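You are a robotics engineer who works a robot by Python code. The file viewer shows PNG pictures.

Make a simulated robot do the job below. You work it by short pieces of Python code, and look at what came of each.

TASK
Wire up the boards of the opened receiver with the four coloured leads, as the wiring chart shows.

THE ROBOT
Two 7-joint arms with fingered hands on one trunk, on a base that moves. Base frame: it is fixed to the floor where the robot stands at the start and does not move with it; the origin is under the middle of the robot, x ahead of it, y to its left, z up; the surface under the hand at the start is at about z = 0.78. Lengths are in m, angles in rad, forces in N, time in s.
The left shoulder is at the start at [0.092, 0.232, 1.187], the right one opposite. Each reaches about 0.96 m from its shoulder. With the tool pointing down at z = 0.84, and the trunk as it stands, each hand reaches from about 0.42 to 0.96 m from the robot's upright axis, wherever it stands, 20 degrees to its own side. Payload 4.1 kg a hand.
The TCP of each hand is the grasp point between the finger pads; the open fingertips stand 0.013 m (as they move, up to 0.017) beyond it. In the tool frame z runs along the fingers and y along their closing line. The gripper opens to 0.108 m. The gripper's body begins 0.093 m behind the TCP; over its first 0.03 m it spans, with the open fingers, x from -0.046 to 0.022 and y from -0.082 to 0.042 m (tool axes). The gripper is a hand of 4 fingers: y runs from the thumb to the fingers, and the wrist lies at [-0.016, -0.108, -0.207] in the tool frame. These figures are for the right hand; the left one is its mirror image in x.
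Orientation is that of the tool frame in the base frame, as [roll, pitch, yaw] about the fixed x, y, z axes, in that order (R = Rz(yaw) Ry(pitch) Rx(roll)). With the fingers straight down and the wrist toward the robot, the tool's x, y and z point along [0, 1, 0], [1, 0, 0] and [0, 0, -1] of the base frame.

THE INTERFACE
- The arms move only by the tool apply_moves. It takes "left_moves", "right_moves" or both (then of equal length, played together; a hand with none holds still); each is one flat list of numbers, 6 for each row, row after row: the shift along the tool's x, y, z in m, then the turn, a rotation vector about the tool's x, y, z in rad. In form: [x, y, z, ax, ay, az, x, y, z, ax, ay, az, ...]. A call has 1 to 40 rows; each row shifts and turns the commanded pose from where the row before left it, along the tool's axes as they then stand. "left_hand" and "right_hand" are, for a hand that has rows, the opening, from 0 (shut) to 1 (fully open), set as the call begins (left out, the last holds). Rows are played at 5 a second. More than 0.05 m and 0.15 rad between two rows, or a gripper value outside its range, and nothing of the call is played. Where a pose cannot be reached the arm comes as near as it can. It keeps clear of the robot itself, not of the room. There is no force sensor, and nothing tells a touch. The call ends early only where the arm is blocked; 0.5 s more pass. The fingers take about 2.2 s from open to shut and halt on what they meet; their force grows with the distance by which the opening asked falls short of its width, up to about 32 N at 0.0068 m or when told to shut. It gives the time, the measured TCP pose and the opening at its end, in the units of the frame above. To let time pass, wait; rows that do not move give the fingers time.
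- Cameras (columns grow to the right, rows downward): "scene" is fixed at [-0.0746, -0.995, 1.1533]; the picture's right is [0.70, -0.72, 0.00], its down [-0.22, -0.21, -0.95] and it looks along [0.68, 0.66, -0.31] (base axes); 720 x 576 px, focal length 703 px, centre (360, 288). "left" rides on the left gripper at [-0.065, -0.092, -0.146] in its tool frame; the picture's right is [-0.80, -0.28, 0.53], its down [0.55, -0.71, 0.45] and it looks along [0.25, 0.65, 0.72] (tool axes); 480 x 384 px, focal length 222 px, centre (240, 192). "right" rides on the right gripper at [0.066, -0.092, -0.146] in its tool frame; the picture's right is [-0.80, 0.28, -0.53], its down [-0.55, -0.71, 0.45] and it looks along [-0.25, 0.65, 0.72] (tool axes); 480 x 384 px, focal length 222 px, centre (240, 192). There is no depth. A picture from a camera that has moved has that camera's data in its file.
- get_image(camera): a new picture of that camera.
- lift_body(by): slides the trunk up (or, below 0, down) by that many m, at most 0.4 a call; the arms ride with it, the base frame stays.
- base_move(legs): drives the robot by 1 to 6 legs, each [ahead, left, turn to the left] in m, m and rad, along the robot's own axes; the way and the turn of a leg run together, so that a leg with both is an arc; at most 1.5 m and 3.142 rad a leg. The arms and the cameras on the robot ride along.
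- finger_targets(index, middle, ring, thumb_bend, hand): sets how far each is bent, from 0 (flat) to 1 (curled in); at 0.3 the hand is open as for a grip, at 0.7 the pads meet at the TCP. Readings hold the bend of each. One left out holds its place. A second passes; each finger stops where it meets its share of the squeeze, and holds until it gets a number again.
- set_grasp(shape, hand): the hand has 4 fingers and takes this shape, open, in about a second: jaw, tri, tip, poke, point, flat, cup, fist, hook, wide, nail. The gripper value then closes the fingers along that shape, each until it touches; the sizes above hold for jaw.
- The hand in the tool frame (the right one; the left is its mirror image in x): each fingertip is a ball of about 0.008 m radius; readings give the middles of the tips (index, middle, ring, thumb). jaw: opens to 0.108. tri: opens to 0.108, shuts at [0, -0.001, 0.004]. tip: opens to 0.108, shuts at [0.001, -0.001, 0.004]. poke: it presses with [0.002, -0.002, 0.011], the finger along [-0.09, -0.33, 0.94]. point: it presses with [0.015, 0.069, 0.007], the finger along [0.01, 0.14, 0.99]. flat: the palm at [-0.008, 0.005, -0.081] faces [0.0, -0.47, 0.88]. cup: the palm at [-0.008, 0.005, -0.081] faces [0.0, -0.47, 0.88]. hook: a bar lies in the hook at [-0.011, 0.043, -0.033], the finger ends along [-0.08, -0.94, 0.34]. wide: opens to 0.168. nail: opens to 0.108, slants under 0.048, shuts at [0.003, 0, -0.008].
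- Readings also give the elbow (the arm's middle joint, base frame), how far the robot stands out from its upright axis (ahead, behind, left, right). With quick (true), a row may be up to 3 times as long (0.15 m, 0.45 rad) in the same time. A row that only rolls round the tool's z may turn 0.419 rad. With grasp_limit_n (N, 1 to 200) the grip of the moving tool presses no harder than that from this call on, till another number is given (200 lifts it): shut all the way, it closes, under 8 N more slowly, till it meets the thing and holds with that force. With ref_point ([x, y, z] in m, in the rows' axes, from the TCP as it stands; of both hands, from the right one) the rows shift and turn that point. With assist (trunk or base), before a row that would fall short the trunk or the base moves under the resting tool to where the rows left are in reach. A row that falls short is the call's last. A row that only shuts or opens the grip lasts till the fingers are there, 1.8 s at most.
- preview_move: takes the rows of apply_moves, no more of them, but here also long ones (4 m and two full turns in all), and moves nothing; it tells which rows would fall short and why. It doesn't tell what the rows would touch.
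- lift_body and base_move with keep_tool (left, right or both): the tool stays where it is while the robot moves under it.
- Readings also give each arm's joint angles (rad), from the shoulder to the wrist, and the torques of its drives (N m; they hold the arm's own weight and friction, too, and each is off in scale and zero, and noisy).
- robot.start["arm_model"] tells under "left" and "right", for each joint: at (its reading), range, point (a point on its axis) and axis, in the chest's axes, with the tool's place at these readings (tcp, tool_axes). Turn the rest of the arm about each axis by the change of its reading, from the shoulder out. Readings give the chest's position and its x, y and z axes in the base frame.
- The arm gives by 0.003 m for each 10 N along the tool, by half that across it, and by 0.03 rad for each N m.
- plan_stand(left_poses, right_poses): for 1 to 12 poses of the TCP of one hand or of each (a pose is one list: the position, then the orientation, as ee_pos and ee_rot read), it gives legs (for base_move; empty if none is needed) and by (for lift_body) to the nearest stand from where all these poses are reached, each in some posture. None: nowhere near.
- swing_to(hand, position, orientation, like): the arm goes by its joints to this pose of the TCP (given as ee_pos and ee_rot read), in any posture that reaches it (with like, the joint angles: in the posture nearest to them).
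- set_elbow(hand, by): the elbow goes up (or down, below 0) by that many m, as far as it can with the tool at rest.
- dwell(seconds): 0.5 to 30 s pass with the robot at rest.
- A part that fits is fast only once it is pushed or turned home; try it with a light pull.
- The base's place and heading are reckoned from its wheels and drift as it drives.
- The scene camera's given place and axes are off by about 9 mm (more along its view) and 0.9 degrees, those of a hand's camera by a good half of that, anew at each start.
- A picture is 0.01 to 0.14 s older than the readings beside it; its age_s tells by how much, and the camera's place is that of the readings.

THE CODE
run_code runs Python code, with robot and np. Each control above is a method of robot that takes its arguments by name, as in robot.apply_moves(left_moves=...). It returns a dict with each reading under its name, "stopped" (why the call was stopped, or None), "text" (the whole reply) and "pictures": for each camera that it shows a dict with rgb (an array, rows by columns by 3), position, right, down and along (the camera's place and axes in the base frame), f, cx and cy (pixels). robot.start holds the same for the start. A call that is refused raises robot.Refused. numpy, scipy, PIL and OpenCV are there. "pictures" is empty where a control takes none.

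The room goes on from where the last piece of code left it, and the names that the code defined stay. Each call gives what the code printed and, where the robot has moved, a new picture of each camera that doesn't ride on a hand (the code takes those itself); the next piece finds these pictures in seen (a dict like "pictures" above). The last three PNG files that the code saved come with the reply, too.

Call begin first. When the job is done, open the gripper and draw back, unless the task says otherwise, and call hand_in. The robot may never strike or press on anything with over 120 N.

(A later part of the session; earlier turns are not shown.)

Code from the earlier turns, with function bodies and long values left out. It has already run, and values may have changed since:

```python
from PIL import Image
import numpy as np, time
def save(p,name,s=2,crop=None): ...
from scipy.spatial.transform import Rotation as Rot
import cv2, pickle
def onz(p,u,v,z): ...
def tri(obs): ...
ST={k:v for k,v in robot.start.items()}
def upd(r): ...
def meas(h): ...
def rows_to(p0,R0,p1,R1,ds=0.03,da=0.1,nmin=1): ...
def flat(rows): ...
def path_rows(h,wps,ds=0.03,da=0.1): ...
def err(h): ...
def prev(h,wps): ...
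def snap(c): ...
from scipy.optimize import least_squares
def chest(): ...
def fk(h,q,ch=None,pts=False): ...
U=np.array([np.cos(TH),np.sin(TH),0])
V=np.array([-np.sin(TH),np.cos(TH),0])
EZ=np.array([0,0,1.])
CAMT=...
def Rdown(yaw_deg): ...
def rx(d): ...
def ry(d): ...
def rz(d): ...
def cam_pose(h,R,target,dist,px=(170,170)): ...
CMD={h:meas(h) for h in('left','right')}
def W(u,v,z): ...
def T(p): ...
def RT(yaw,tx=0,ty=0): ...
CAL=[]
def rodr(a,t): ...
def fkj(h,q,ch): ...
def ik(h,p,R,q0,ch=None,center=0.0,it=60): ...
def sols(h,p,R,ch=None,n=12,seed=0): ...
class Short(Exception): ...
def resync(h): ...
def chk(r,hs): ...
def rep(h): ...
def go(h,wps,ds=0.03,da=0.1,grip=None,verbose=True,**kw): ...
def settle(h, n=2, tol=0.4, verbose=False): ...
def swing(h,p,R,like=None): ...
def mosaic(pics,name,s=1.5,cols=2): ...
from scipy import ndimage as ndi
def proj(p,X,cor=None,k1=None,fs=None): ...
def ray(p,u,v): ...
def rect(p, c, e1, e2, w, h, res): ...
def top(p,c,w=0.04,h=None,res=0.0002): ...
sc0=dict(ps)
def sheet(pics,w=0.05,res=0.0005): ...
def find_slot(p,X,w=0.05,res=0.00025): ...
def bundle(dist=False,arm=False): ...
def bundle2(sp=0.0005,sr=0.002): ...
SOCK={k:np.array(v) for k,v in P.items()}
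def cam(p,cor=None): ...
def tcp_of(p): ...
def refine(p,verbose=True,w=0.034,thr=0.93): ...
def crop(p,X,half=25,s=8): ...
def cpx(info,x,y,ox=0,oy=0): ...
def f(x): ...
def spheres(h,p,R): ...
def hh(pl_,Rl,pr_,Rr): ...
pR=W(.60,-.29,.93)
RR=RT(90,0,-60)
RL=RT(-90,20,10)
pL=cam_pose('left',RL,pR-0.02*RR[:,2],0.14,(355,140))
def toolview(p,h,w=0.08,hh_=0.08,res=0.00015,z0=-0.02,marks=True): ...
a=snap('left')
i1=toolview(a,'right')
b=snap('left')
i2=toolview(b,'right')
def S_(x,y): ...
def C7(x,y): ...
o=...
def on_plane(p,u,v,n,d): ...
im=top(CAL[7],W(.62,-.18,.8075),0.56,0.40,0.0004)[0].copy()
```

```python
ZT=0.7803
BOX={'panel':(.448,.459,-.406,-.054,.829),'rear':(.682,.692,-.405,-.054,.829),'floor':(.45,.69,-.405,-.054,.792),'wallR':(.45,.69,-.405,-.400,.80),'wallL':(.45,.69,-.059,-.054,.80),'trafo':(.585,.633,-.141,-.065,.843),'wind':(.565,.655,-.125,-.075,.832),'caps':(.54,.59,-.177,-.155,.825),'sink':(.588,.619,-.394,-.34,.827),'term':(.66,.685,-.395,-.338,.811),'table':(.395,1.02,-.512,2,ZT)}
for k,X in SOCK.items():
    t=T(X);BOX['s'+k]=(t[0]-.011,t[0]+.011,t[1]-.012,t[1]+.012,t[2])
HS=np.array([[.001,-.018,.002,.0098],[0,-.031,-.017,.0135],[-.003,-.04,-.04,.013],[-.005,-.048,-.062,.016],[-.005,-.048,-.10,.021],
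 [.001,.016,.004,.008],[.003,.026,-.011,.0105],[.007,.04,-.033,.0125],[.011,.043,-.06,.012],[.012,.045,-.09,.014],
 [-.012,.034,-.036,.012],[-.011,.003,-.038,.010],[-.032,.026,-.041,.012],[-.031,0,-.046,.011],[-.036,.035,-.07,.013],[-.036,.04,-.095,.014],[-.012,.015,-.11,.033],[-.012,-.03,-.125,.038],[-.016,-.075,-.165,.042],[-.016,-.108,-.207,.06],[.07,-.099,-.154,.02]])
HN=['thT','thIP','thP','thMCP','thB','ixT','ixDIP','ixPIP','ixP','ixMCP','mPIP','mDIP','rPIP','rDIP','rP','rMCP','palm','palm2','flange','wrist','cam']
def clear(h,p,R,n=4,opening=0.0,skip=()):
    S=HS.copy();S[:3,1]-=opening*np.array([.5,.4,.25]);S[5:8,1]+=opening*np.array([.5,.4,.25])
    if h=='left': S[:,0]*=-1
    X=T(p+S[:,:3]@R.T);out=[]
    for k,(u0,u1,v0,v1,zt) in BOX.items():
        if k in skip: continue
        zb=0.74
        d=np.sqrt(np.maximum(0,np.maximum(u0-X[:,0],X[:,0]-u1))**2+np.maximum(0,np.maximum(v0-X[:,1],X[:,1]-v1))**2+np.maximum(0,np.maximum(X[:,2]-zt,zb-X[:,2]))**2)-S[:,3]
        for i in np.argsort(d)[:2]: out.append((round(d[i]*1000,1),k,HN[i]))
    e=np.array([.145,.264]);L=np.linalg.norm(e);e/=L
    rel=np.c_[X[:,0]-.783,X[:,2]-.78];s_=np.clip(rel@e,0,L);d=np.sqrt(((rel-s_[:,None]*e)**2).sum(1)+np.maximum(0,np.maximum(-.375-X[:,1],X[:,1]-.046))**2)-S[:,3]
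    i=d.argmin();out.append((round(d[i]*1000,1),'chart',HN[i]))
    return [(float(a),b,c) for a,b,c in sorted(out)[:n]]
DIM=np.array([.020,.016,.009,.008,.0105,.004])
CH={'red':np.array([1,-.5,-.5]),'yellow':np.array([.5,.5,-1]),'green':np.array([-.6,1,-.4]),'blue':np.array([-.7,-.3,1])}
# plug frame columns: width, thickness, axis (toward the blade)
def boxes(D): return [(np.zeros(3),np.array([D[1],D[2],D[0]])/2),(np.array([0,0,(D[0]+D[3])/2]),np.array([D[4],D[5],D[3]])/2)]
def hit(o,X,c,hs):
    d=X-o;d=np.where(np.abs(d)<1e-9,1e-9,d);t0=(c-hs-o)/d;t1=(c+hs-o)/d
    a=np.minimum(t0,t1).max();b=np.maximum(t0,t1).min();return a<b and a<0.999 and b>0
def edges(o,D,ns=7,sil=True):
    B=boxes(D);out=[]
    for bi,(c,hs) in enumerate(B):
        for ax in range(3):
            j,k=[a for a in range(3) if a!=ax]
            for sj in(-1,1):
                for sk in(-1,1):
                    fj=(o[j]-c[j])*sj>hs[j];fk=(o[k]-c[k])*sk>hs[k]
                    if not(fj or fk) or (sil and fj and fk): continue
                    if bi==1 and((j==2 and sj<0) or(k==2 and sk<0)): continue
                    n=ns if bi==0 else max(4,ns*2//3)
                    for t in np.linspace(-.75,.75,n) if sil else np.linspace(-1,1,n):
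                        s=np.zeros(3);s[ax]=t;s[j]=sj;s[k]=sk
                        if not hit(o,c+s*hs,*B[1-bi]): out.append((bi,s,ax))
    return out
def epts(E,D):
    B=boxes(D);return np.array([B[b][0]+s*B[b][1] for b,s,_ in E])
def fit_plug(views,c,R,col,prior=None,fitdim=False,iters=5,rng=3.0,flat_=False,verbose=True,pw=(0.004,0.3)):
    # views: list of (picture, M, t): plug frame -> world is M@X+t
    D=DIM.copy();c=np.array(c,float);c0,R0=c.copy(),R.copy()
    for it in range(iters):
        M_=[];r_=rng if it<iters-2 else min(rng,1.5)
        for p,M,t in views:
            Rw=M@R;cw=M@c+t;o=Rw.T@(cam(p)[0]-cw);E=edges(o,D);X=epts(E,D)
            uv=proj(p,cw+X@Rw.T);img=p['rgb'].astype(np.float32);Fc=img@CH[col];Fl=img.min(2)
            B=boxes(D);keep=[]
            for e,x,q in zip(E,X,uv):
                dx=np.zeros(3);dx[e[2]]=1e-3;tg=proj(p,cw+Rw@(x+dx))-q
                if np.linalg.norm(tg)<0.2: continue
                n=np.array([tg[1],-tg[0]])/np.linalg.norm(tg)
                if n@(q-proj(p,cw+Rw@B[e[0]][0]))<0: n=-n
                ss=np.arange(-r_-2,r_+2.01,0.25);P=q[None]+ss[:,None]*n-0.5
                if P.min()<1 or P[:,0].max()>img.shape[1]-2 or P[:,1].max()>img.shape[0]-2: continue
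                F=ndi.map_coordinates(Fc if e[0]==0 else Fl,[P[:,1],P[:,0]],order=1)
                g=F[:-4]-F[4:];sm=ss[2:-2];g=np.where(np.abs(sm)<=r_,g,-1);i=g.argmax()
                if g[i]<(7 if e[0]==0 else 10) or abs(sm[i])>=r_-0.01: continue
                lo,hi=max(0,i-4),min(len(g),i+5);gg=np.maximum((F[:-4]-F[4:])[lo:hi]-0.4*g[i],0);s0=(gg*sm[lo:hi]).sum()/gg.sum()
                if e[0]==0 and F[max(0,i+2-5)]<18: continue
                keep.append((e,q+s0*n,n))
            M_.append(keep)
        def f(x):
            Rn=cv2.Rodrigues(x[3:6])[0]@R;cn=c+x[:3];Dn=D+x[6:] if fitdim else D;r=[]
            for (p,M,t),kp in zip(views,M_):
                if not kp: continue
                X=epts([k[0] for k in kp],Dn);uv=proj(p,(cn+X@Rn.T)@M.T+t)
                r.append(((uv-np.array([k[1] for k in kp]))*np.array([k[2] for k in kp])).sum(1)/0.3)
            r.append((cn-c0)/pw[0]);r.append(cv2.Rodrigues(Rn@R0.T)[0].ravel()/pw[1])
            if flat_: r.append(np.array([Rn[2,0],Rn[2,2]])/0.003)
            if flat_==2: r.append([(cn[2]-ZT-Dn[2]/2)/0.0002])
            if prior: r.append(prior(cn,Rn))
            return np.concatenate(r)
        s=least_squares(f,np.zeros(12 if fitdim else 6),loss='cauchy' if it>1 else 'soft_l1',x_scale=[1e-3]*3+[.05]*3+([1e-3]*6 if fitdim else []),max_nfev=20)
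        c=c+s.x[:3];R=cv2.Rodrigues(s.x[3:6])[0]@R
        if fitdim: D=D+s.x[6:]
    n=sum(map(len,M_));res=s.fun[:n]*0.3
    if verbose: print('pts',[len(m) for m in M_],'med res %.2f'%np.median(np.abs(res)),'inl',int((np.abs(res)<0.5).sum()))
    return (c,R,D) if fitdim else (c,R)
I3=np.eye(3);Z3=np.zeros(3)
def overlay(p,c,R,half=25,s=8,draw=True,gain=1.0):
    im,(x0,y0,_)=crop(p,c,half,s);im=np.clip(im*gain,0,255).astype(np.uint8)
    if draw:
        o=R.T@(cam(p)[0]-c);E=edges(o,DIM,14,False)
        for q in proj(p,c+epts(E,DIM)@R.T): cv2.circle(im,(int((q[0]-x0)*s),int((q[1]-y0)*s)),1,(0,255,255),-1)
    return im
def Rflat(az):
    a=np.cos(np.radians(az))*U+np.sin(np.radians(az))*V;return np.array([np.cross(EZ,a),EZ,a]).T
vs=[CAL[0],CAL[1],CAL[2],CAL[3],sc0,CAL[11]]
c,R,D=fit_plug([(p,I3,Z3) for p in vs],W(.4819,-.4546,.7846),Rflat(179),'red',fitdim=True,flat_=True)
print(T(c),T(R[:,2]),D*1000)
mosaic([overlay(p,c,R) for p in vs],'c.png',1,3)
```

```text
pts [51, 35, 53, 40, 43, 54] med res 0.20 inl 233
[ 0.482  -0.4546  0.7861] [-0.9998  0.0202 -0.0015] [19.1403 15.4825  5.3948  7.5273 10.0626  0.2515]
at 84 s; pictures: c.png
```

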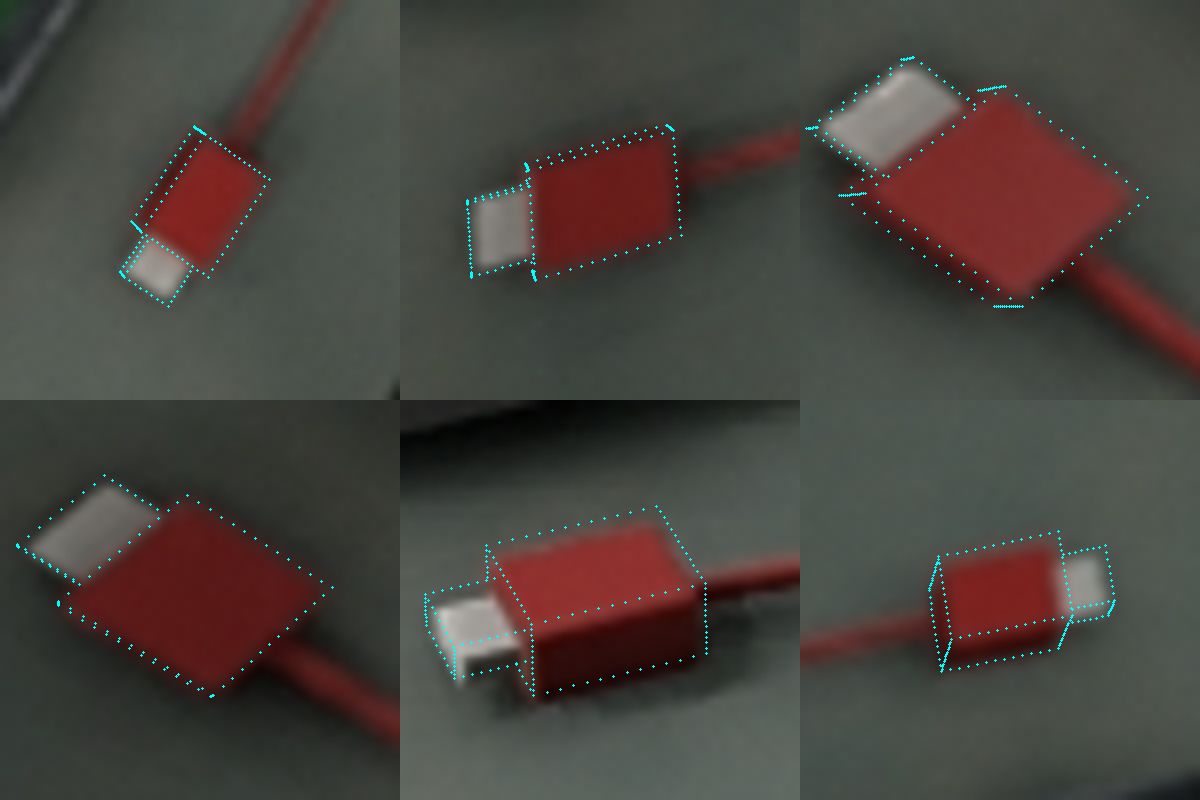

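```python
from scipy.special import ndtr
SIG_={'left':0.85,'right':0.75,'scene':0.55}
def faces(p,cw,Rw,D):
    o=Rw.T@(cam(p)[0]-cw);out=[[],[]]
    for bi,(c,hs) in enumerate(boxes(D)):
        for ax in range(3):
            j,k=[a for a in range(3) if a!=ax]
            s=1 if o[ax]>c[ax] else -1
            if abs(o[ax]-c[ax])<=hs[ax] or (bi==1 and ax==2 and s<0): out[bi].append(None);continue
            q=np.zeros((4,3));q[:,ax]=s;q[:,j]=[-1,1,1,-1];q[:,k]=[-1,-1,1,1]
            out[bi].append(proj(p,cw+(c+q*hs)@Rw.T))
    return out,o[2]>D[0]/2
def cover(q,G,sg):
    if q is None: return np.zeros(len(G))
    e=np.roll(q,-1,0)-q;L=np.linalg.norm(e,axis=1)+1e-9
    n=np.c_[-e[:,1],e[:,0]]/L[:,None]
    if n[0]@(q.mean(0)-q[0])<0: n=-n
    d=ndtr((G@n.T-(q*n).sum(1))/sg)
    return np.clip(d[:,0]+d[:,2]-1,0,1)*np.clip(d[:,1]+d[:,3]-1,0,1)
def render(p,cw,Rw,D,G,sg):
    F,tf=faces(p,cw,Rw,D);A=[np.array([cover(q,G,sg) for q in F[b]]) for b in(0,1)]
    fr,bk=(1,0) if tf else (0,1)
    A[bk]=A[bk]*(1-np.clip(A[fr].sum(0),0,1));return np.vstack(A).T
HUE={'red':np.array([1,.25,.24]),'yellow':np.array([1,.8,.17]),'green':np.array([.2,1,.36]),'blue':np.array([.22,.42,1])}
def occl(p,G,cw,Rw,occ):
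    # pixels where a finger ball lies in front of the plug
    if not occ: return np.zeros(len(G),bool)
    o,Rc=cam(p);d=np.c_[(G-[p['cx'],p['cy']])/p['f'],np.ones(len(G))];d=d@Rc.T;d/=np.linalg.norm(d,axis=1)[:,None]
    ol=Rw.T@(o-cw);dl=d@Rw;tp=np.full(len(G),np.inf)
    for c,hs in boxes(DIM):
        hs=hs+0.0012;t0=(c-hs-ol)/dl;t1=(c+hs-ol)/dl;a=np.minimum(t0,t1).max(1);b=np.maximum(t0,t1).min(1);tp=np.where(a<b,np.minimum(tp,a+0.0012),tp)
    m=np.zeros(len(G),bool)
    for X,r in occ:
        t=d@(X-o);h2=r*r-(((X-o)**2).sum()-t*t);m|=(h2>0)&(t-np.sqrt(np.maximum(h2,0))<tp)&np.isfinite(tp)
    return m
def fit_plug(views,c,R,col,prior=None,fitdim=False,sigs=(2.5,1.5,1,1),flat_=False,verbose=True,pw=(0.004,0.3)):
    D=DIM.copy();c=np.array(c,float);c0,R0=c.copy(),R.copy()
    for it,sm in enumerate(sigs):
        dat=[]
        for v in views:
            p,M,t=v[:3];occ=v[3] if len(v)>3 else None
            sg=SIG_[p['cam']]*sm;cw,Rw=M@c+t,M@R;u,v_=proj(p,cw);Hh,Ww=p['rgb'].shape[:2]
            hf=int(0.026*p['f']/((cw-cam(p)[0])@cam(p)[1][:,2])*1.3+8)
            x0,x1,y0,y1=max(0,int(u)-hf),min(Ww,int(u)+hf),max(0,int(v_)-hf),min(Hh,int(v_)+hf)
            im=np.ascontiguousarray(p['rgb'][y0:y1,x0:x1]);yy,xx=np.mgrid[y0:y1,x0:x1];G=np.c_[xx.ravel(),yy.ravel()]+0.5
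            m=(render(p,cw,Rw,D,G,0.5).sum(1)>0.3).reshape(xx.shape)
            k=int(round(1+sm));md=ndi.binary_dilation(m,iterations=k)
            bg=cv2.inpaint(im,md.astype(np.uint8),2,cv2.INPAINT_TELEA).astype(float);imf=im.astype(float)
            if sm>1:
                e=SIG_[p['cam']]*np.sqrt(sm*sm-1);imf=cv2.GaussianBlur(imf,(0,0),e);bg=cv2.GaussianBlur(bg,(0,0),e)
            sel=ndi.binary_dilation(md,iterations=1).ravel()&~occl(p,G,cw,Rw,occ)
            G=G[sel];I_=imf.reshape(-1,3)[sel];B=bg.reshape(-1,3)[sel]
            A=render(p,cw,Rw,D,G,sg);Y=I_-(1-A.sum(1))[:,None]*B
            # face colours: body faces share a hue, blade faces are grey
            ch=I_@CH[col];good=ch>0.6*np.percentile(ch,97);hue=I_[good].mean(0);hue/=hue.max()
            H_=np.array([hue]*3+[[1,.98,.95]]*3);Ab=(A[:,None,:]*H_.T[None]).reshape(-1,6);w=np.ones(len(G))
            k0=np.r_[[I_[good].max(1).mean()*0.8]*3,[130]*3]
            for j in range(4):
                ww=np.repeat(w,3);kf=np.linalg.solve((Ab*ww[:,None]).T@Ab+0.3*np.eye(6),(Ab*ww[:,None]).T@Y.ravel()+0.3*k0)
                r=(Ab@kf).reshape(-1,3)-Y;w=1/(1+(r**2).sum(1)/25**2)
            dat.append((p,M,t,G,I_,B,kf[:,None]*H_,sg))
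        def f(x):
            Rn=cv2.Rodrigues(x[3:6])[0]@R;cn=c+x[:3];Dn=D+x[6:] if fitdim else D;r=[]
            for p,M,t,G,I_,B,C,sg in dat:
                A=render(p,M@cn+t,M@Rn,Dn,G,sg);e=(A@C+(1-A.sum(1))[:,None]*B-I_)
                n2=(e**2).sum(1,keepdims=True)/22**2+1e-9;r.append((e/22*np.sqrt(np.log1p(n2)/n2)).ravel()/sm)
            r.append((cn-c0)/pw[0]);r.append(cv2.Rodrigues(Rn@R0.T)[0].ravel()/pw[1])
            if flat_: r.append(np.array([Rn[2,0],Rn[2,2]])/0.003)
            if flat_==2: r.append([(cn[2]-ZT-Dn[2]/2)/0.0001])
            if prior: r.append(prior(cn,Rn))
            return np.concatenate(r)
        sc_=np.array([1e-3]*3+[.05]*3+([1e-3]*6 if fitdim else []))
        s=least_squares(lambda y:f((y-1)*sc_),np.ones(len(sc_)),diff_step=1e-2,max_nfev=12);x=(s.x-1)*sc_
        c=c+x[:3];R=cv2.Rodrigues(x[3:6])[0]@R
        if fitdim: D=D+x[6:]
    if verbose: print('px',[len(d[3]) for d in dat],'cost/px %.3f'%(2*s.cost/sum(len(d[3]) for d in dat)))
    return (c,R,D) if fitdim else (c,R)
t0=time.time()
c,R,D=fit_plug([(p,I3,Z3) for p in vs],W(.4819,-.4546,.7846),Rflat(179),'red',fitdim=True,flat_=True,sigs=(1.5,1,1,1))
print(T(c),T(R[:,2]),D*1000,time.time()-t0)
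DIM=D.copy()
mosaic([overlay(p,c,R) for p in vs],'c.png',1,3)
```

```text
px [379, 575, 979, 806, 851, 492] cost/px 0.147
[ 0.4818 -0.4546  0.7841] [-0.9998  0.0223  0.0005] [19.7073 15.6304  9.1115  7.0424  9.9908  3.5502] 5.89303731918335
at 84 s; pictures: c.png
```

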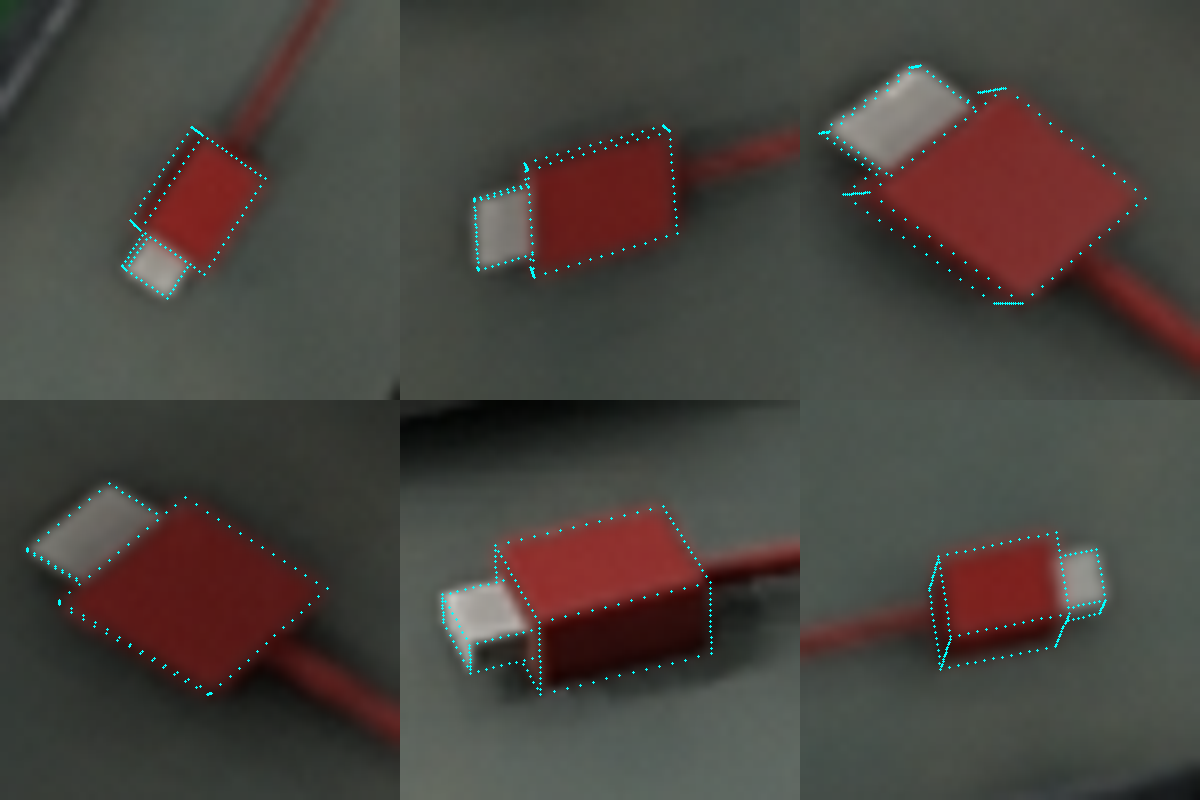

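```python
DIM=np.array([.0198,.0157,.009,.0071,.010,.0037]);ZT=0.7797
TH0=0.75
go('left',[(pL+0.10*V+0.05*EZ-0.03*U,RL),(W(.62,.06,.95),RT(-90,0,-20))])
upd(robot.set_grasp(shape='fist',hand='right'))
go('right',[(W(.60,-.29,.97),RT(90,0,-30))])
upd(robot.set_elbow(hand='right',by=0.15));rep('right')
upd(robot.set_grasp(shape='tip',hand='left'))
RG=RT(-90,0,-40);print(T(RG.T))
go('left',[(W(.59,.06,.85),RG)],grip=0.30)
upd(robot.dwell(seconds=1));print(ST['left_fingertips'],ST['left_finger_gap'])
a=snap('left');refine(a);save(a,'l.png',2)
```

```text
left uvz [0.6205 0.0571 0.9496] err [ 0.5 -2.9 -0.4] deg [-0.3  -0.12 -0.01] gap 0.0 q [ 0.99  0.97 -0.95  1.13 -1.07  1.58  1.96]
right uvz [ 0.5998 -0.2884  0.9713] err [-0.2  1.6  1.3] deg [-0.03 -0.19 -0.05] gap 0.0 q [ 0.82  0.89 -0.7   1.99 -1.95  1.04  2.47]
right uvz [ 0.5996 -0.2888  0.9711] err [-0.4  1.2  1.1] deg [-0.03 -0.19 -0.05] gap 0.0 q [ 1.3   1.11 -1.32  2.   -1.84  0.63  2.7 ]
[[ 0.766  -0.     -0.6428]
 [-0.     -1.      0.    ]
 [-0.6428  0.     -0.766 ]]
left uvz [0.5902 0.0581 0.8501] err [ 0.2 -1.9  0.1] deg [-0.11  0.11  0.15] gap 0.0322 q [ 0.95  0.76 -1.1   0.76 -1.02  1.77  1.88]
[[0.0002, 0.024, 0.0047], [0.009, -0.0047, -0.0512], [0.0269, -0.0085, -0.0594], [0.0014, -0.0247, 0.0029]] 0.0341
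left ['ACOUT', 'TONE'] d [ 1.2  -0.49 -1.35] [ 0.05 -0.03  0.01] rms 0.03
at 96 s; pictures: scene, l.png
```

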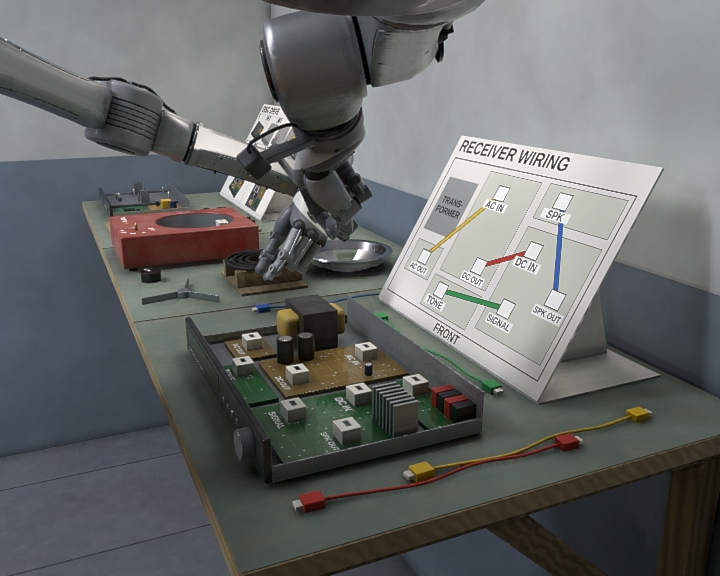

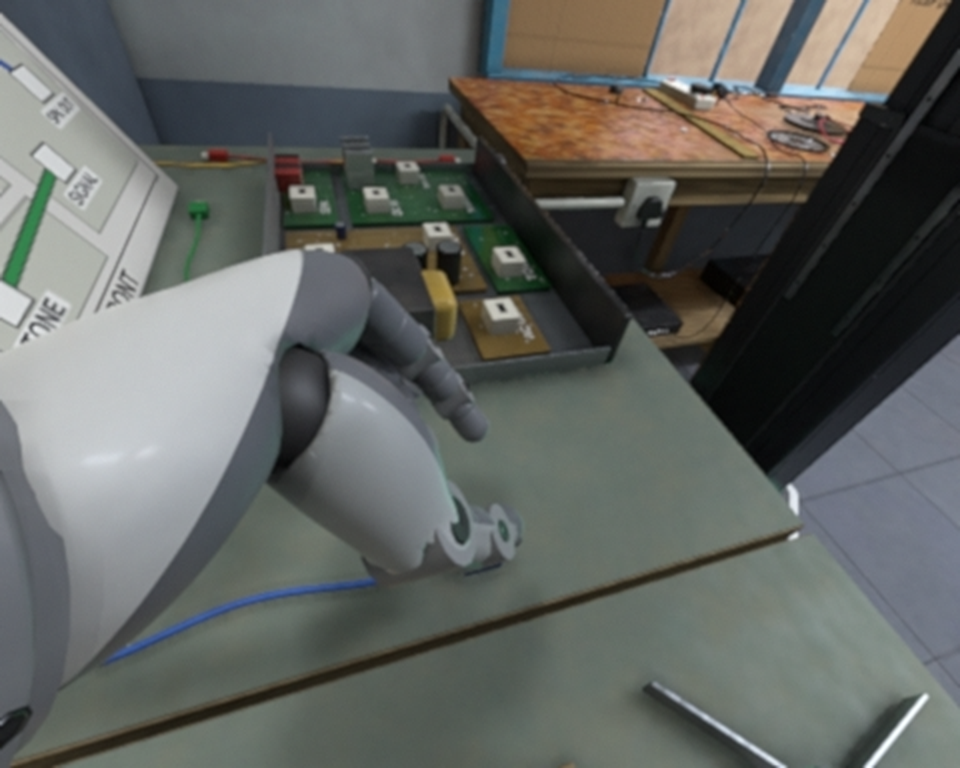

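```python
OTH={'left':'right','right':'left'}
def seg_sph(o,X,C,r):
    d=X-o;L=np.linalg.norm(d);d=d/L;t=np.clip((C-o)@d,0,L-0.012);return (np.linalg.norm(C-o-t[:,None]*d,axis=1)-r).min()
def seg_box(o,X):
    P=T(o+np.linspace(0,0.96,40)[:,None]*(X-o))
    for k,(u0,u1,v0,v1,zt) in BOX.items():
        if k!='table' and((P[:,0]>u0)&(P[:,0]<u1)&(P[:,1]>v0)&(P[:,1]<v1)&(P[:,2]<zt)).any(): return True
    return False
def arm_sph(P):
    a=[P[3]+(P[5]-P[3])*t for t in(0,.25,.5,.75,1)];return np.array(a),np.array([.075,.06,.05,.05,.06])
def plan_view(h,X,dirn,other=None,dists=(0.11,0.13,0.15,0.18,0.21),n=2500,wd=0.1,seed=0,minclr=20,minhh=0.025,top_=3,extra=None):
    rng=np.random.default_rng(seed);sg=1 if h=='right' else -1
    po,Ro=other or meas(OTH[h]);Co,ro=spheres(OTH[h],po,Ro);dirn=np.array(dirn)/np.linalg.norm(dirn);cand=[]
    qo,_,_,Po=ik(OTH[h],po,Ro,ST[OTH[h]+'_joint angles']);Ao,rao=arm_sph(Po)
    C2,r2=np.vstack([Co,Ao]),np.r_[ro,rao]
    if extra is not None: C2,r2=np.vstack([C2,extra[0]]),np.r_[r2,extra[1]]
    for i in range(n):
        R=RT(sg*rng.uniform(40,150),rng.uniform(-45,50),rng.uniform(-65,65))
        px=(rng.uniform(70,190),rng.uniform(70,300)) if rng.random()<.7 else (rng.uniform(190,380),rng.uniform(50,90))
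        if h=='left': px=(480-px[0],px[1])
        d=rng.choice(dists);p=cam_pose(h,R,X,d,px);o=p+R@CAMT[h]['p']
        ang=np.arccos(np.clip((o-X)@dirn/d,-1,1));cand.append((d+wd*ang,d,ang,p,R,o,px))
    cand.sort(key=lambda c:c[0]);out=[]
    for s,d,ang,p,R,o,px in cand:
        if clear(h,p,R,1)[0][0]<minclr: continue
        C,r=spheres(h,p,R)
        if (np.linalg.norm(C[:,None]-C2[None],axis=2)-r[:,None]-r2[None]).min()<minhh: continue
        if seg_sph(o,X,Co,ro)<0.002 or seg_box(o,X): continue
        q,e,m,P=ik(h,p,R,ST[h+'_joint angles'],center=0.03,it=40)
        if e>1e-3 or m<0.3 or P[3][2]<0.95: continue
        A,ra=arm_sph(P)
        if (np.linalg.norm(A[:,None]-C2[None],axis=2)-ra[:,None]-r2[None]).min()<minhh: continue
        out.append((p,R,q));print('d',d,'ang',round(np.degrees(ang)),'tcp',T(p).round(3),'cam',T(o).round(3),'z',T(R[:,2]).round(2),'y',T(R[:,1]).round(2),'px',np.round(px),'q',q.round(1))
        if len(out)>=top_: break
    return out
def path_check(h,wps,other=None,opening=0.0):
    p,R=CMD[h];po,Ro=other or meas(OTH[h]);worst=(1e9,);wh=(1e9,);q=np.array(ST[h+'_joint angles']);mm=9
    for p1,R1 in wps:
        rv=Rot.from_matrix(R.T@R1).as_rotvec()
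        for t in np.linspace(0,1,12)[1:]:
            pp=p+(p1-p)*t;RR=R@Rot.from_rotvec(rv*t).as_matrix()
            worst=min(worst,clear(h,pp,RR,1,opening)[0]);x=hh(pp,RR,po,Ro) if h=='left' else hh(po,Ro,pp,RR);wh=min(wh,(float(x[0]),HN[x[1]],HN[x[2]]))
            q,e,m,P=ik(h,pp,RR,q);mm=min(mm,m if e<1e-3 else -1)
        p,R=p1,R1
    print(h,'clear',worst,'hands',wh,'joint margin %.2f'%mm,q.round(1));return worst[0],wh[0],mm
cB,RB=fit_plug([(p,I3,Z3) for p in (CAL[7],CAL[5],CAL[1])],W(.586,.062,.7842),Rflat(180),'blue',flat_=2);print(T(cB),T(RB[:,2]))
mosaic([overlay(p,cB,RB,15,10) for p in (CAL[7],CAL[5],CAL[1])],'c.png',1,3)
pg=cB+0.009*EZ
print(clear('left',pg,RG,6,0.018))
vw=plan_view('right',cB+0.004*EZ,-U*1-V*0.3+EZ*0.4,(pg,RG))
```

```text
px [416, 267, 309] cost/px 0.253
[0.5877 0.0665 0.7842] [-0.9993 -0.0369 -0.0009]
[(2.3, 'table', 'thT'), (2.5, 'table', 'ixT'), (67.0, 'wallL', 'ixPIP'), (67.9, 'rear', 'rMCP'), (69.6, 'floor', 'ixPIP'), (74.5, 'trafo', 'ixPIP')]
d 0.15 ang 30 tcp [0.557 0.153 0.832] cam [ 0.505 -0.016  0.882] z [ 0.71  0.49 -0.5 ] y [-0.68  0.66 -0.32] px [ 89. 263.] q [ 1.4 -0.  -1.7  1.1 -1.8  0.2  1.8]
d 0.18 ang 45 tcp [0.568 0.159 0.871] cam [ 0.528 -0.006  0.942] z [ 0.75  0.54 -0.38] y [-0.63  0.43 -0.64] px [ 93. 140.] q [ 1.4 -0.  -1.5  1.1 -2.   0.5  1.6]
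d 0.21 ang 33 tcp [0.556 0.116 0.846] cam [ 0.479 -0.017  0.948] z [ 0.82  0.21 -0.53] y [-0.56  0.52 -0.65] px [148. 219.] q [ 1.5 -0.1 -1.5  1.1 -2.1  0.8  2. ]
at 96 s; pictures: c.png
```

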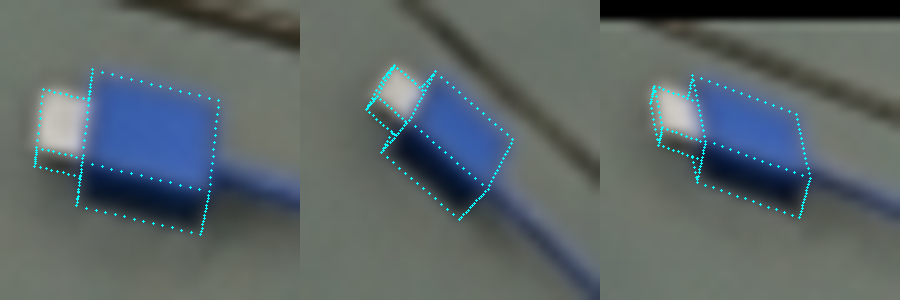

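```python
BOX['stove']=(.45,.98,.17,.7,.85)
PIN={'left':np.array([-.001,0,.003]),'right':np.array([.001,0,.003])}
def status(h):
    print('   ',T(meas(h)[0]),'err',T(err(h)[0]).round(1),'tips',ST[h+'_fingertips'][0],ST[h+'_fingertips'][3],'tq',ST[h+'_joint torques'])
RG=RT(-90+2.1,0,-40)
ct=cB-0.0015*RB[:,2];ct[2]=ZT
def at(hz): return ct+hz*EZ-RG@PIN['left']
go('left',[(at(0.03),RG)],ds=0.015);settle('left');status('left')
a=snap('left');refine(a)
for hz in(0.016,0.013):
    go('left',[(at(hz),RG)],ds=0.008,verbose=False);status('left')
b=snap('left');refine(b);s_=snap('scene')
mosaic([overlay(p,cB,RB,hf,400//hf//2*1) for p,hf in((a,40),(b,40),(s_,40))],'c.png',1.3,3)
```

```text
left uvz [0.5926 0.0647 0.8119] err [ 0.7 -2.   0.5] deg [ 0.19  0.23 -0.15] gap 0.0316 q [ 0.92  0.71 -1.12  0.63 -1.03  1.75  1.8 ]
    [0.5928 0.0688 0.8126] err [0.9 2.1 1.2] tips [0.0002, 0.024, 0.0047] [0.0014, -0.0247, 0.0029] tq [23.85, 12.64, 6.26, 1.99, 1.46, 0.62, 0.42]
left ['ACOUT', 'ACIN'] d [ 1.84 -0.47  0.01] [0.03 0.04 0.07] rms 0.02
    [0.5929 0.0682 0.7961] err [ 1.   1.5 -1.3] tips [0.0002, 0.024, 0.0047] [0.0014, -0.0247, 0.0029] tq [23.99, 11.87, 5.78, 0.98, 1.5, 0.7, 0.33]
    [0.5929 0.068  0.7948] err [1.  1.3 0.4] tips [0.0002, 0.024, 0.0047] [0.0014, -0.0247, 0.0029] tq [23.08, 11.12, 5.24, 0.52, 1.07, -0.18, 0.19]
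left ['ACOUT'] d [ 2.31 -1.22  0.05] [-0.    0.    0.03] rms 0.01
at 101 s; pictures: scene, c.png
```

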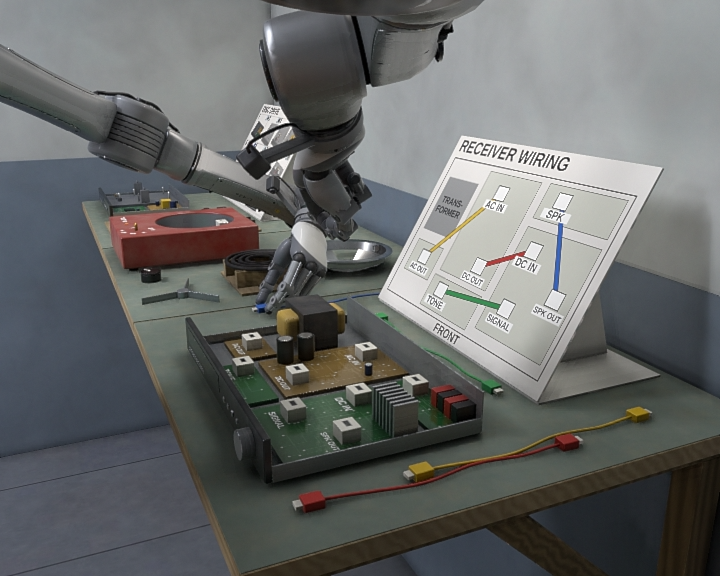

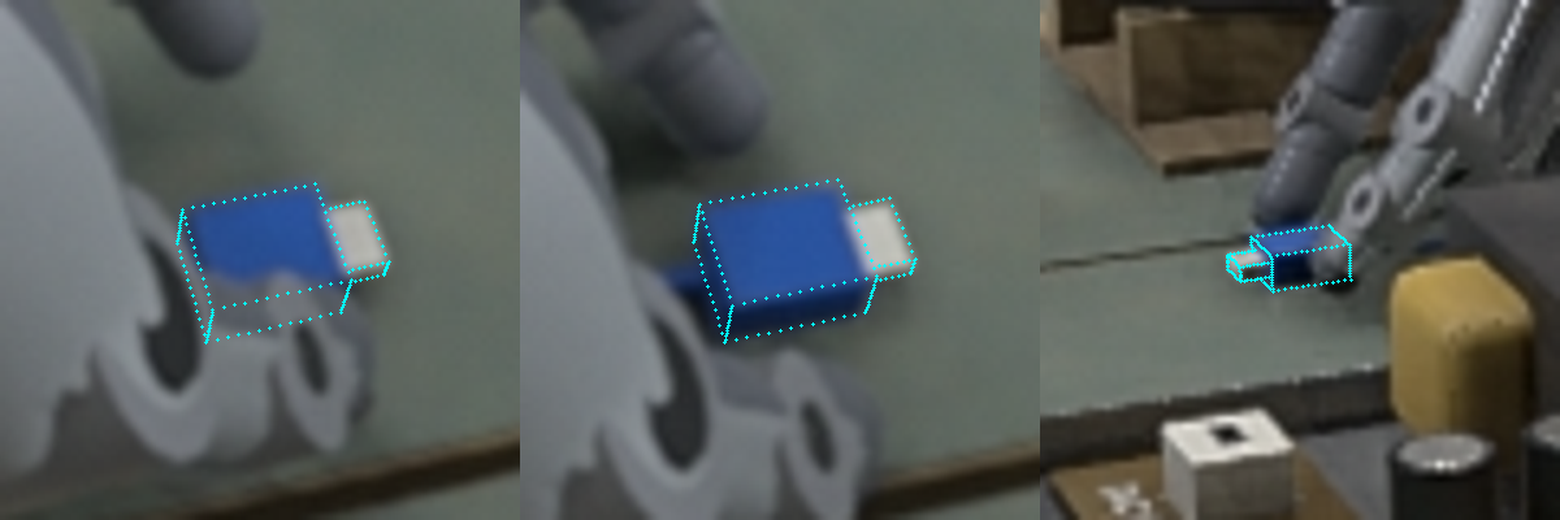

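```python
def rel(h,du=0,dv=0,dz=0,ds=0.01,verbose=False,**kw):
    return go(h,[(CMD[h][0]+W(du,dv,dz)/1000,None)],ds=ds,verbose=verbose,**kw)
def pin_vs(h,c,R,col):
    # where the pinch point is, relative to a plug that lies flat (own camera)
    a=snap(h);refine(a,False);c2,R2=fit_plug([(a,I3,Z3)],c,R,col,flat_=True,sigs=(2,1,1),verbose=False,pw=(0.003,0.1))
    p,Rt=tcp_of(a);x=p+Rt@PIN[h];print('pinch-plug',(T(x-c2)*1000).round(1),'by sockets',(T(x-c)*1000).round(1),'plug moved',(T(c2-c)*1000).round(1));return a,c2,R2
rel('left',-3,0,1);a,_,_=pin_vs('left',cB,RB,'blue');status('left')
for i in range(4):
    rel('left',0,0,-1.5);a,_,_=pin_vs('left',cB,RB,'blue');status('left')
mosaic([overlay(a,cB,RB,40,6),overlay(snap('scene'),cB,RB,30,8)],'c.png',1.3,2)
```

```text
pinch-plug [1.  1.8 8.7] by sockets [0.9 1.6 8.1] plug moved [-0.1 -0.2 -0.6]
    [0.5904 0.0684 0.7943] err [ 1.4  1.7 -1.1] tips [0.0002, 0.024, 0.0047] [0.0007, -0.0251, 0.0029] tq [23.25, 12.19, 5.52, 1.58, 1.48, 0.55, 0.48]
pinch-plug [1.1 1.7 8.7] by sockets [1.2 1.5 8.3] plug moved [ 0.1 -0.1 -0.5]
    [0.5906 0.0684 0.7943] err [1.7 1.7 0.4] tips [0.0002, 0.024, 0.0047] [0.0022, -0.0256, 0.0031] tq [21.18, 11.67, 5.95, 1.16, 0.99, 0.44, 0.43]
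pinch-plug [1.3 2.7 8.3] by sockets [1.5 2.4 7.9] plug moved [ 0.2 -0.2 -0.5]
    [0.5906 0.0692 0.794 ] err [1.7 2.5 1.6] tips [0.0002, 0.024, 0.0047] [0.0008, -0.0235, 0.002] tq [22.73, 10.67, 5.25, 0.84, 1.03, -0.29, 0.15]
pinch-plug [1.5 1.3 8.3] by sockets [2.1 2.2 8.6] plug moved [0.6 0.9 0.3]
    [0.5895 0.068  0.7945] err [0.5 1.3 3.6] tips [0.0002, 0.024, 0.0047] [0.0019, -0.0249, 0.0035] tq [21.1, 9.04, 4.12, 0.45, 0.62, -0.99, -0.18]
pinch-plug [1.6 1.9 8.3] by sockets [2.1 2.6 8.4] plug moved [0.5 0.7 0.1]
    [0.5895 0.0683 0.7943] err [0.6 1.6 4.9] tips [0.0002, 0.024, 0.0047] [0.0019, -0.024, 0.0033] tq [18.67, 7.57, 3.61, 0.67, 0.05, -1.71, -0.44]
at 103 s; pictures: scene, c.png
```

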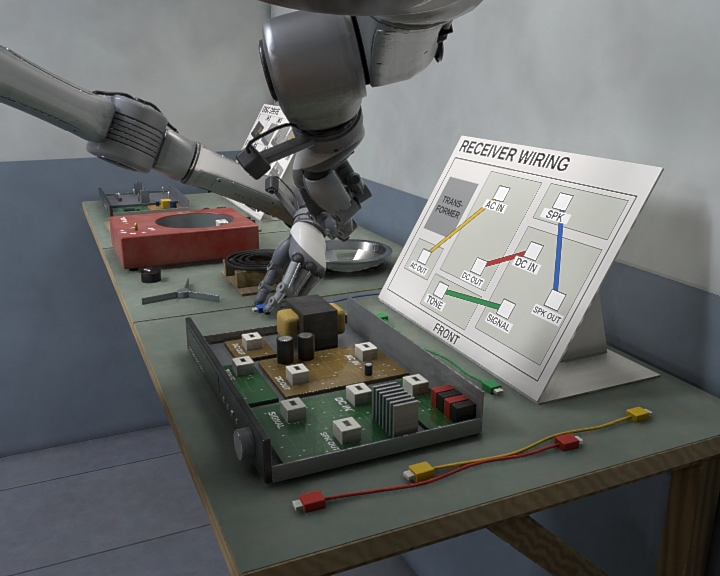

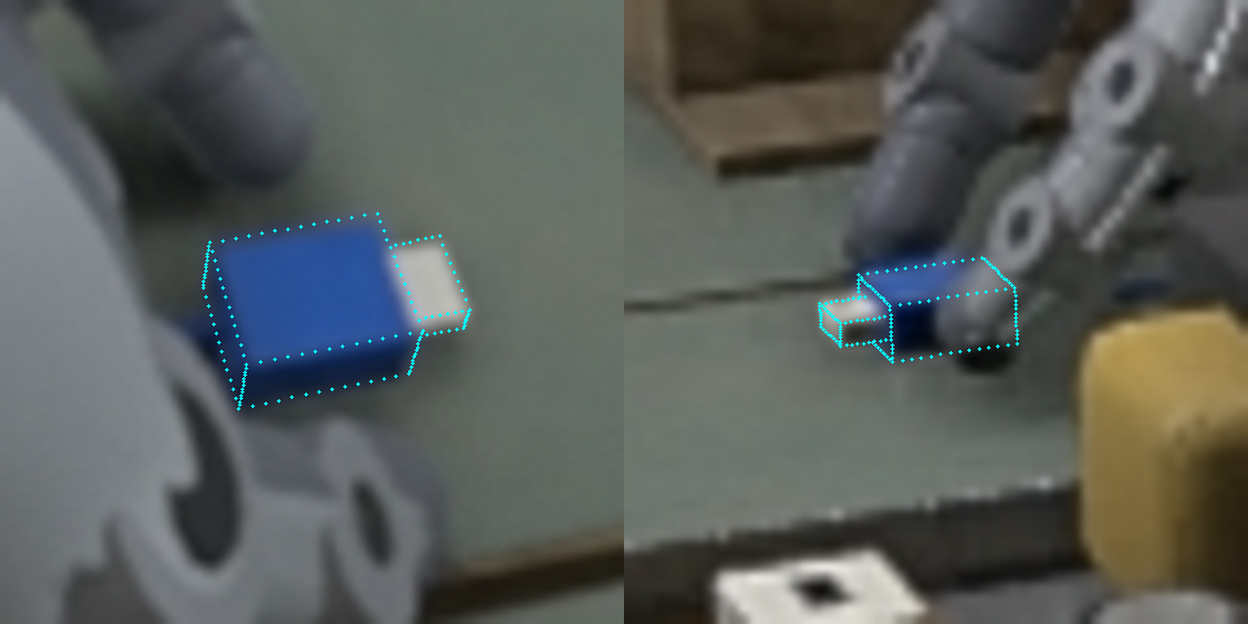

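```python
def tq(h,n=4):
    out=[]
    for i in range(n): out.append(upd(robot.dwell(seconds=0.5))[h+'_joint torques'])
    return np.mean(out,0)
def wrench(h,dt):
    p,R,J,P=fkj(h,np.array(ST[h+'_joint angles']),chest());J=J.copy();J[3:]/=0.3
    w=1/np.array([.8,.6,.4,.35,.12,.12,.08])
    x=np.linalg.lstsq(np.vstack([-J.T*w[:,None],np.diag([1/30]*3+[1/1.]*3)]),np.r_[dt*w,np.zeros(6)],rcond=None)[0]
    return T(x[:3]),T(x[3:])
t1=tq('left');s1=snap('scene')
rel('left',0,0,8);rel('left',0,0,-2);t0_=tq('left');status('left');print(t1-t0_)
F,M=wrench('left',t1-t0_);print(F,M,'contact offset u,v',-M[1]/F[2],M[0]/F[2])
S=HS.copy();S[:,0]*=-1
for i in(0,1,5,10,12,13): print(HN[i],T(RG@S[i,:3]).round(3))
im,_=crop(s1,cB+W(.03,-.01,.015),45,12);Image.fromarray(np.clip(im*1.5,0,255).astype(np.uint8)).save('c.png')
```

```text
[0.5881 0.0685 0.7964] err [-0.9  1.8  1. ] tips [0.0002, 0.024, 0.0047] [0.0021, -0.0234, 0.0037] tq [23.6, 11.86, 5.78, 1.4, 1.52, 0.66, 0.42]
[-4.4675 -3.31   -1.965  -0.6475 -1.215  -2.515  -0.8025]
[-3.5885  2.1458 13.9246] [0.3986 0.0417 0.1358] contact offset u,v -0.0029931241863679213 0.028627800492986008
thT [-0.003  0.018 -0.001]
thIP [0.01  0.031 0.013]
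ixT [-0.003 -0.016 -0.002]
mPIP [ 0.034 -0.033  0.02 ]
rPIP [ 0.052 -0.024  0.011]
rDIP [0.053 0.002 0.015]
at 109 s; pictures: scene, c.png
```

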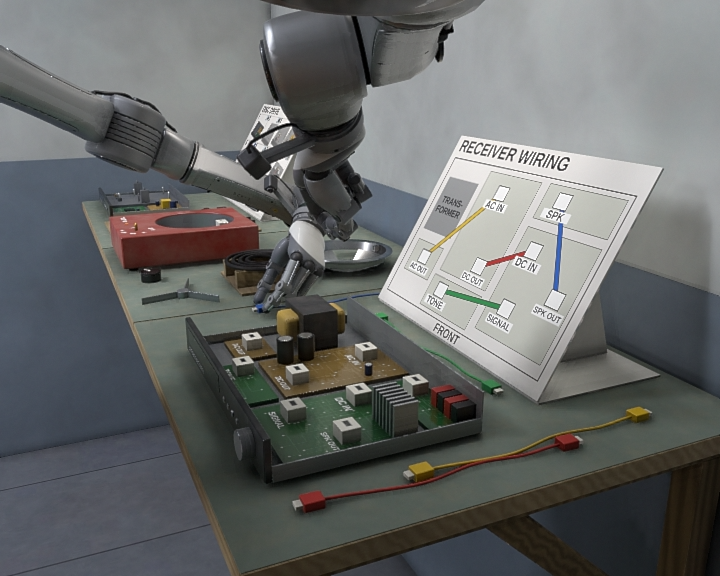

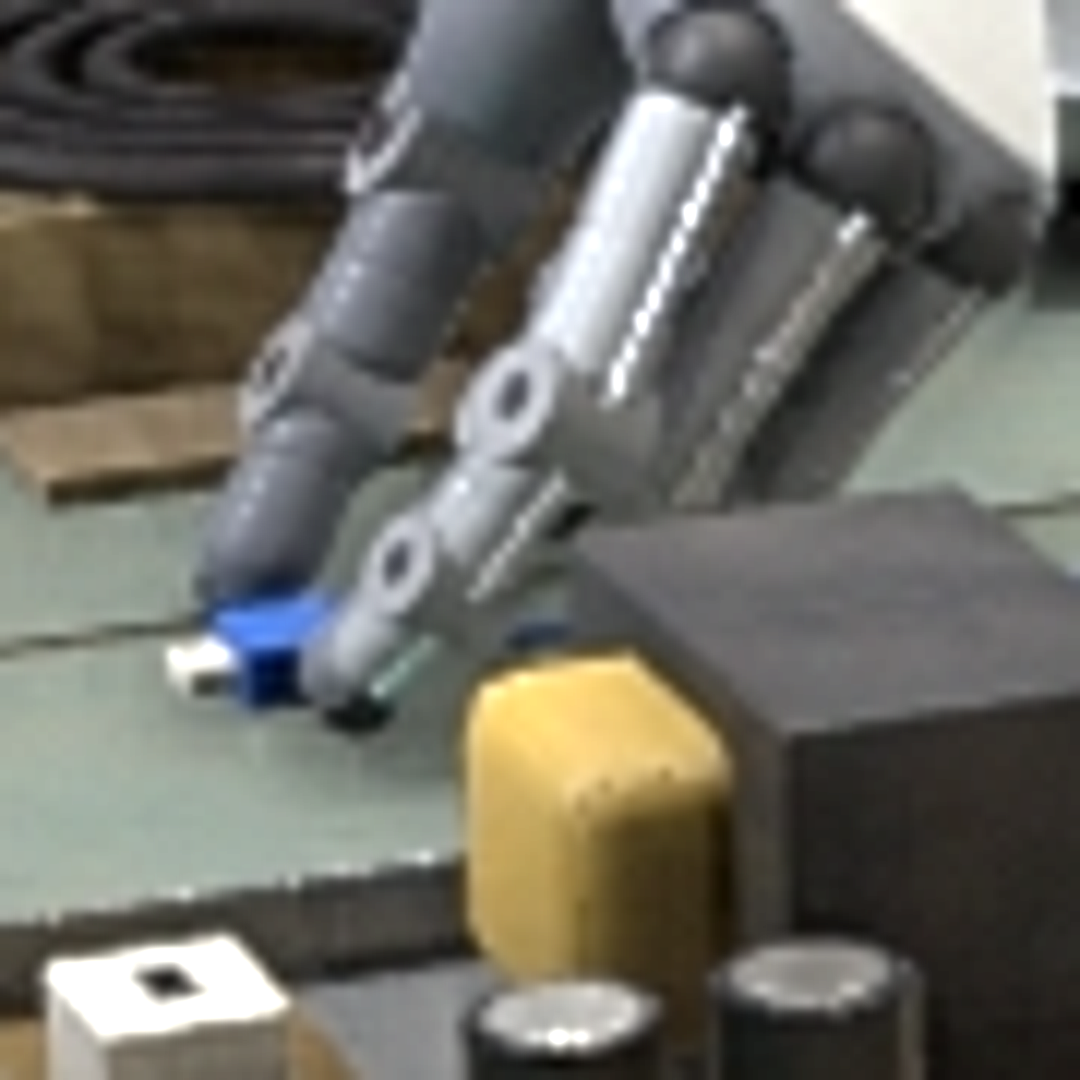

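```python
rel('left',0.8,-1.5,-1.5);a,_,_=pin_vs('left',cB,RB,'blue');status('left')
def grip(h,val,lim=None,n=1):
    kw={} if lim is None else dict(grasp_limit_n=lim)
    r=upd(robot.apply_moves(**{h+'_moves':[0.]*6*n,h+'_hand':val},**kw));print(h,'gap',ST[h+'_finger_gap'],'tips',ST[h+'_fingertips'][0],ST[h+'_fingertips'][3]);return r
grip('left',0.0,12,3);status('left')
b=snap('left');refine(b)
rel('left',0,0,15,ds=0.005);status('left');print(ST['left_finger_gap'])
c_=snap('left');refine(c_);s_=snap('scene')
mosaic([overlay(a,cB,RB,40,6),overlay(b,cB,RB,40,6),overlay(c_,cB+.015*EZ,RB,40,6),overlay(s_,cB+.015*EZ,RB,30,8,False,1.4)],'c.png',1.3,2)
```

```text
pinch-plug [1.5 1.2 8.6] by sockets [1.9 1.8 8.7] plug moved [0.4 0.6 0.1]
    [0.59   0.0691 0.7947] err [0.2 3.9 0.8] tips [0.0002, 0.024, 0.0047] [0.0021, -0.0234, 0.0037] tq [23.42, 12.41, 5.35, 2.03, 1.25, 0.53, 0.39]
left gap 0.0114 tips [-0.0015, 0.0114, 0.0049] [-0.0003, -0.0159, 0.0027]
    [0.5898 0.0692 0.7947] err [0.1 4.  0.8] tips [-0.0015, 0.0114, 0.0049] [-0.0003, -0.0159, 0.0027] tq [23.53, 12.06, 5.6, 1.21, 1.22, 0.61, 0.35]
left ['ACOUT'] d [ 1.4   0.04 -0.56] [ 0.01 -0.    0.02] rms 0.01
    [0.5899 0.0672 0.8092] err [0.2 2.  0.3] tips [-0.001, 0.0115, 0.0033] [-0.0003, -0.0159, 0.0027] tq [23.59, 12.08, 6.25, 1.17, 1.45, 0.67, 0.41]
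0.0114
left ['ACOUT'] d [ 2.59  0.74 -1.59] [ 0.02 -0.01  0.02] rms 0.01
at 113 s; pictures: scene, c.png
```

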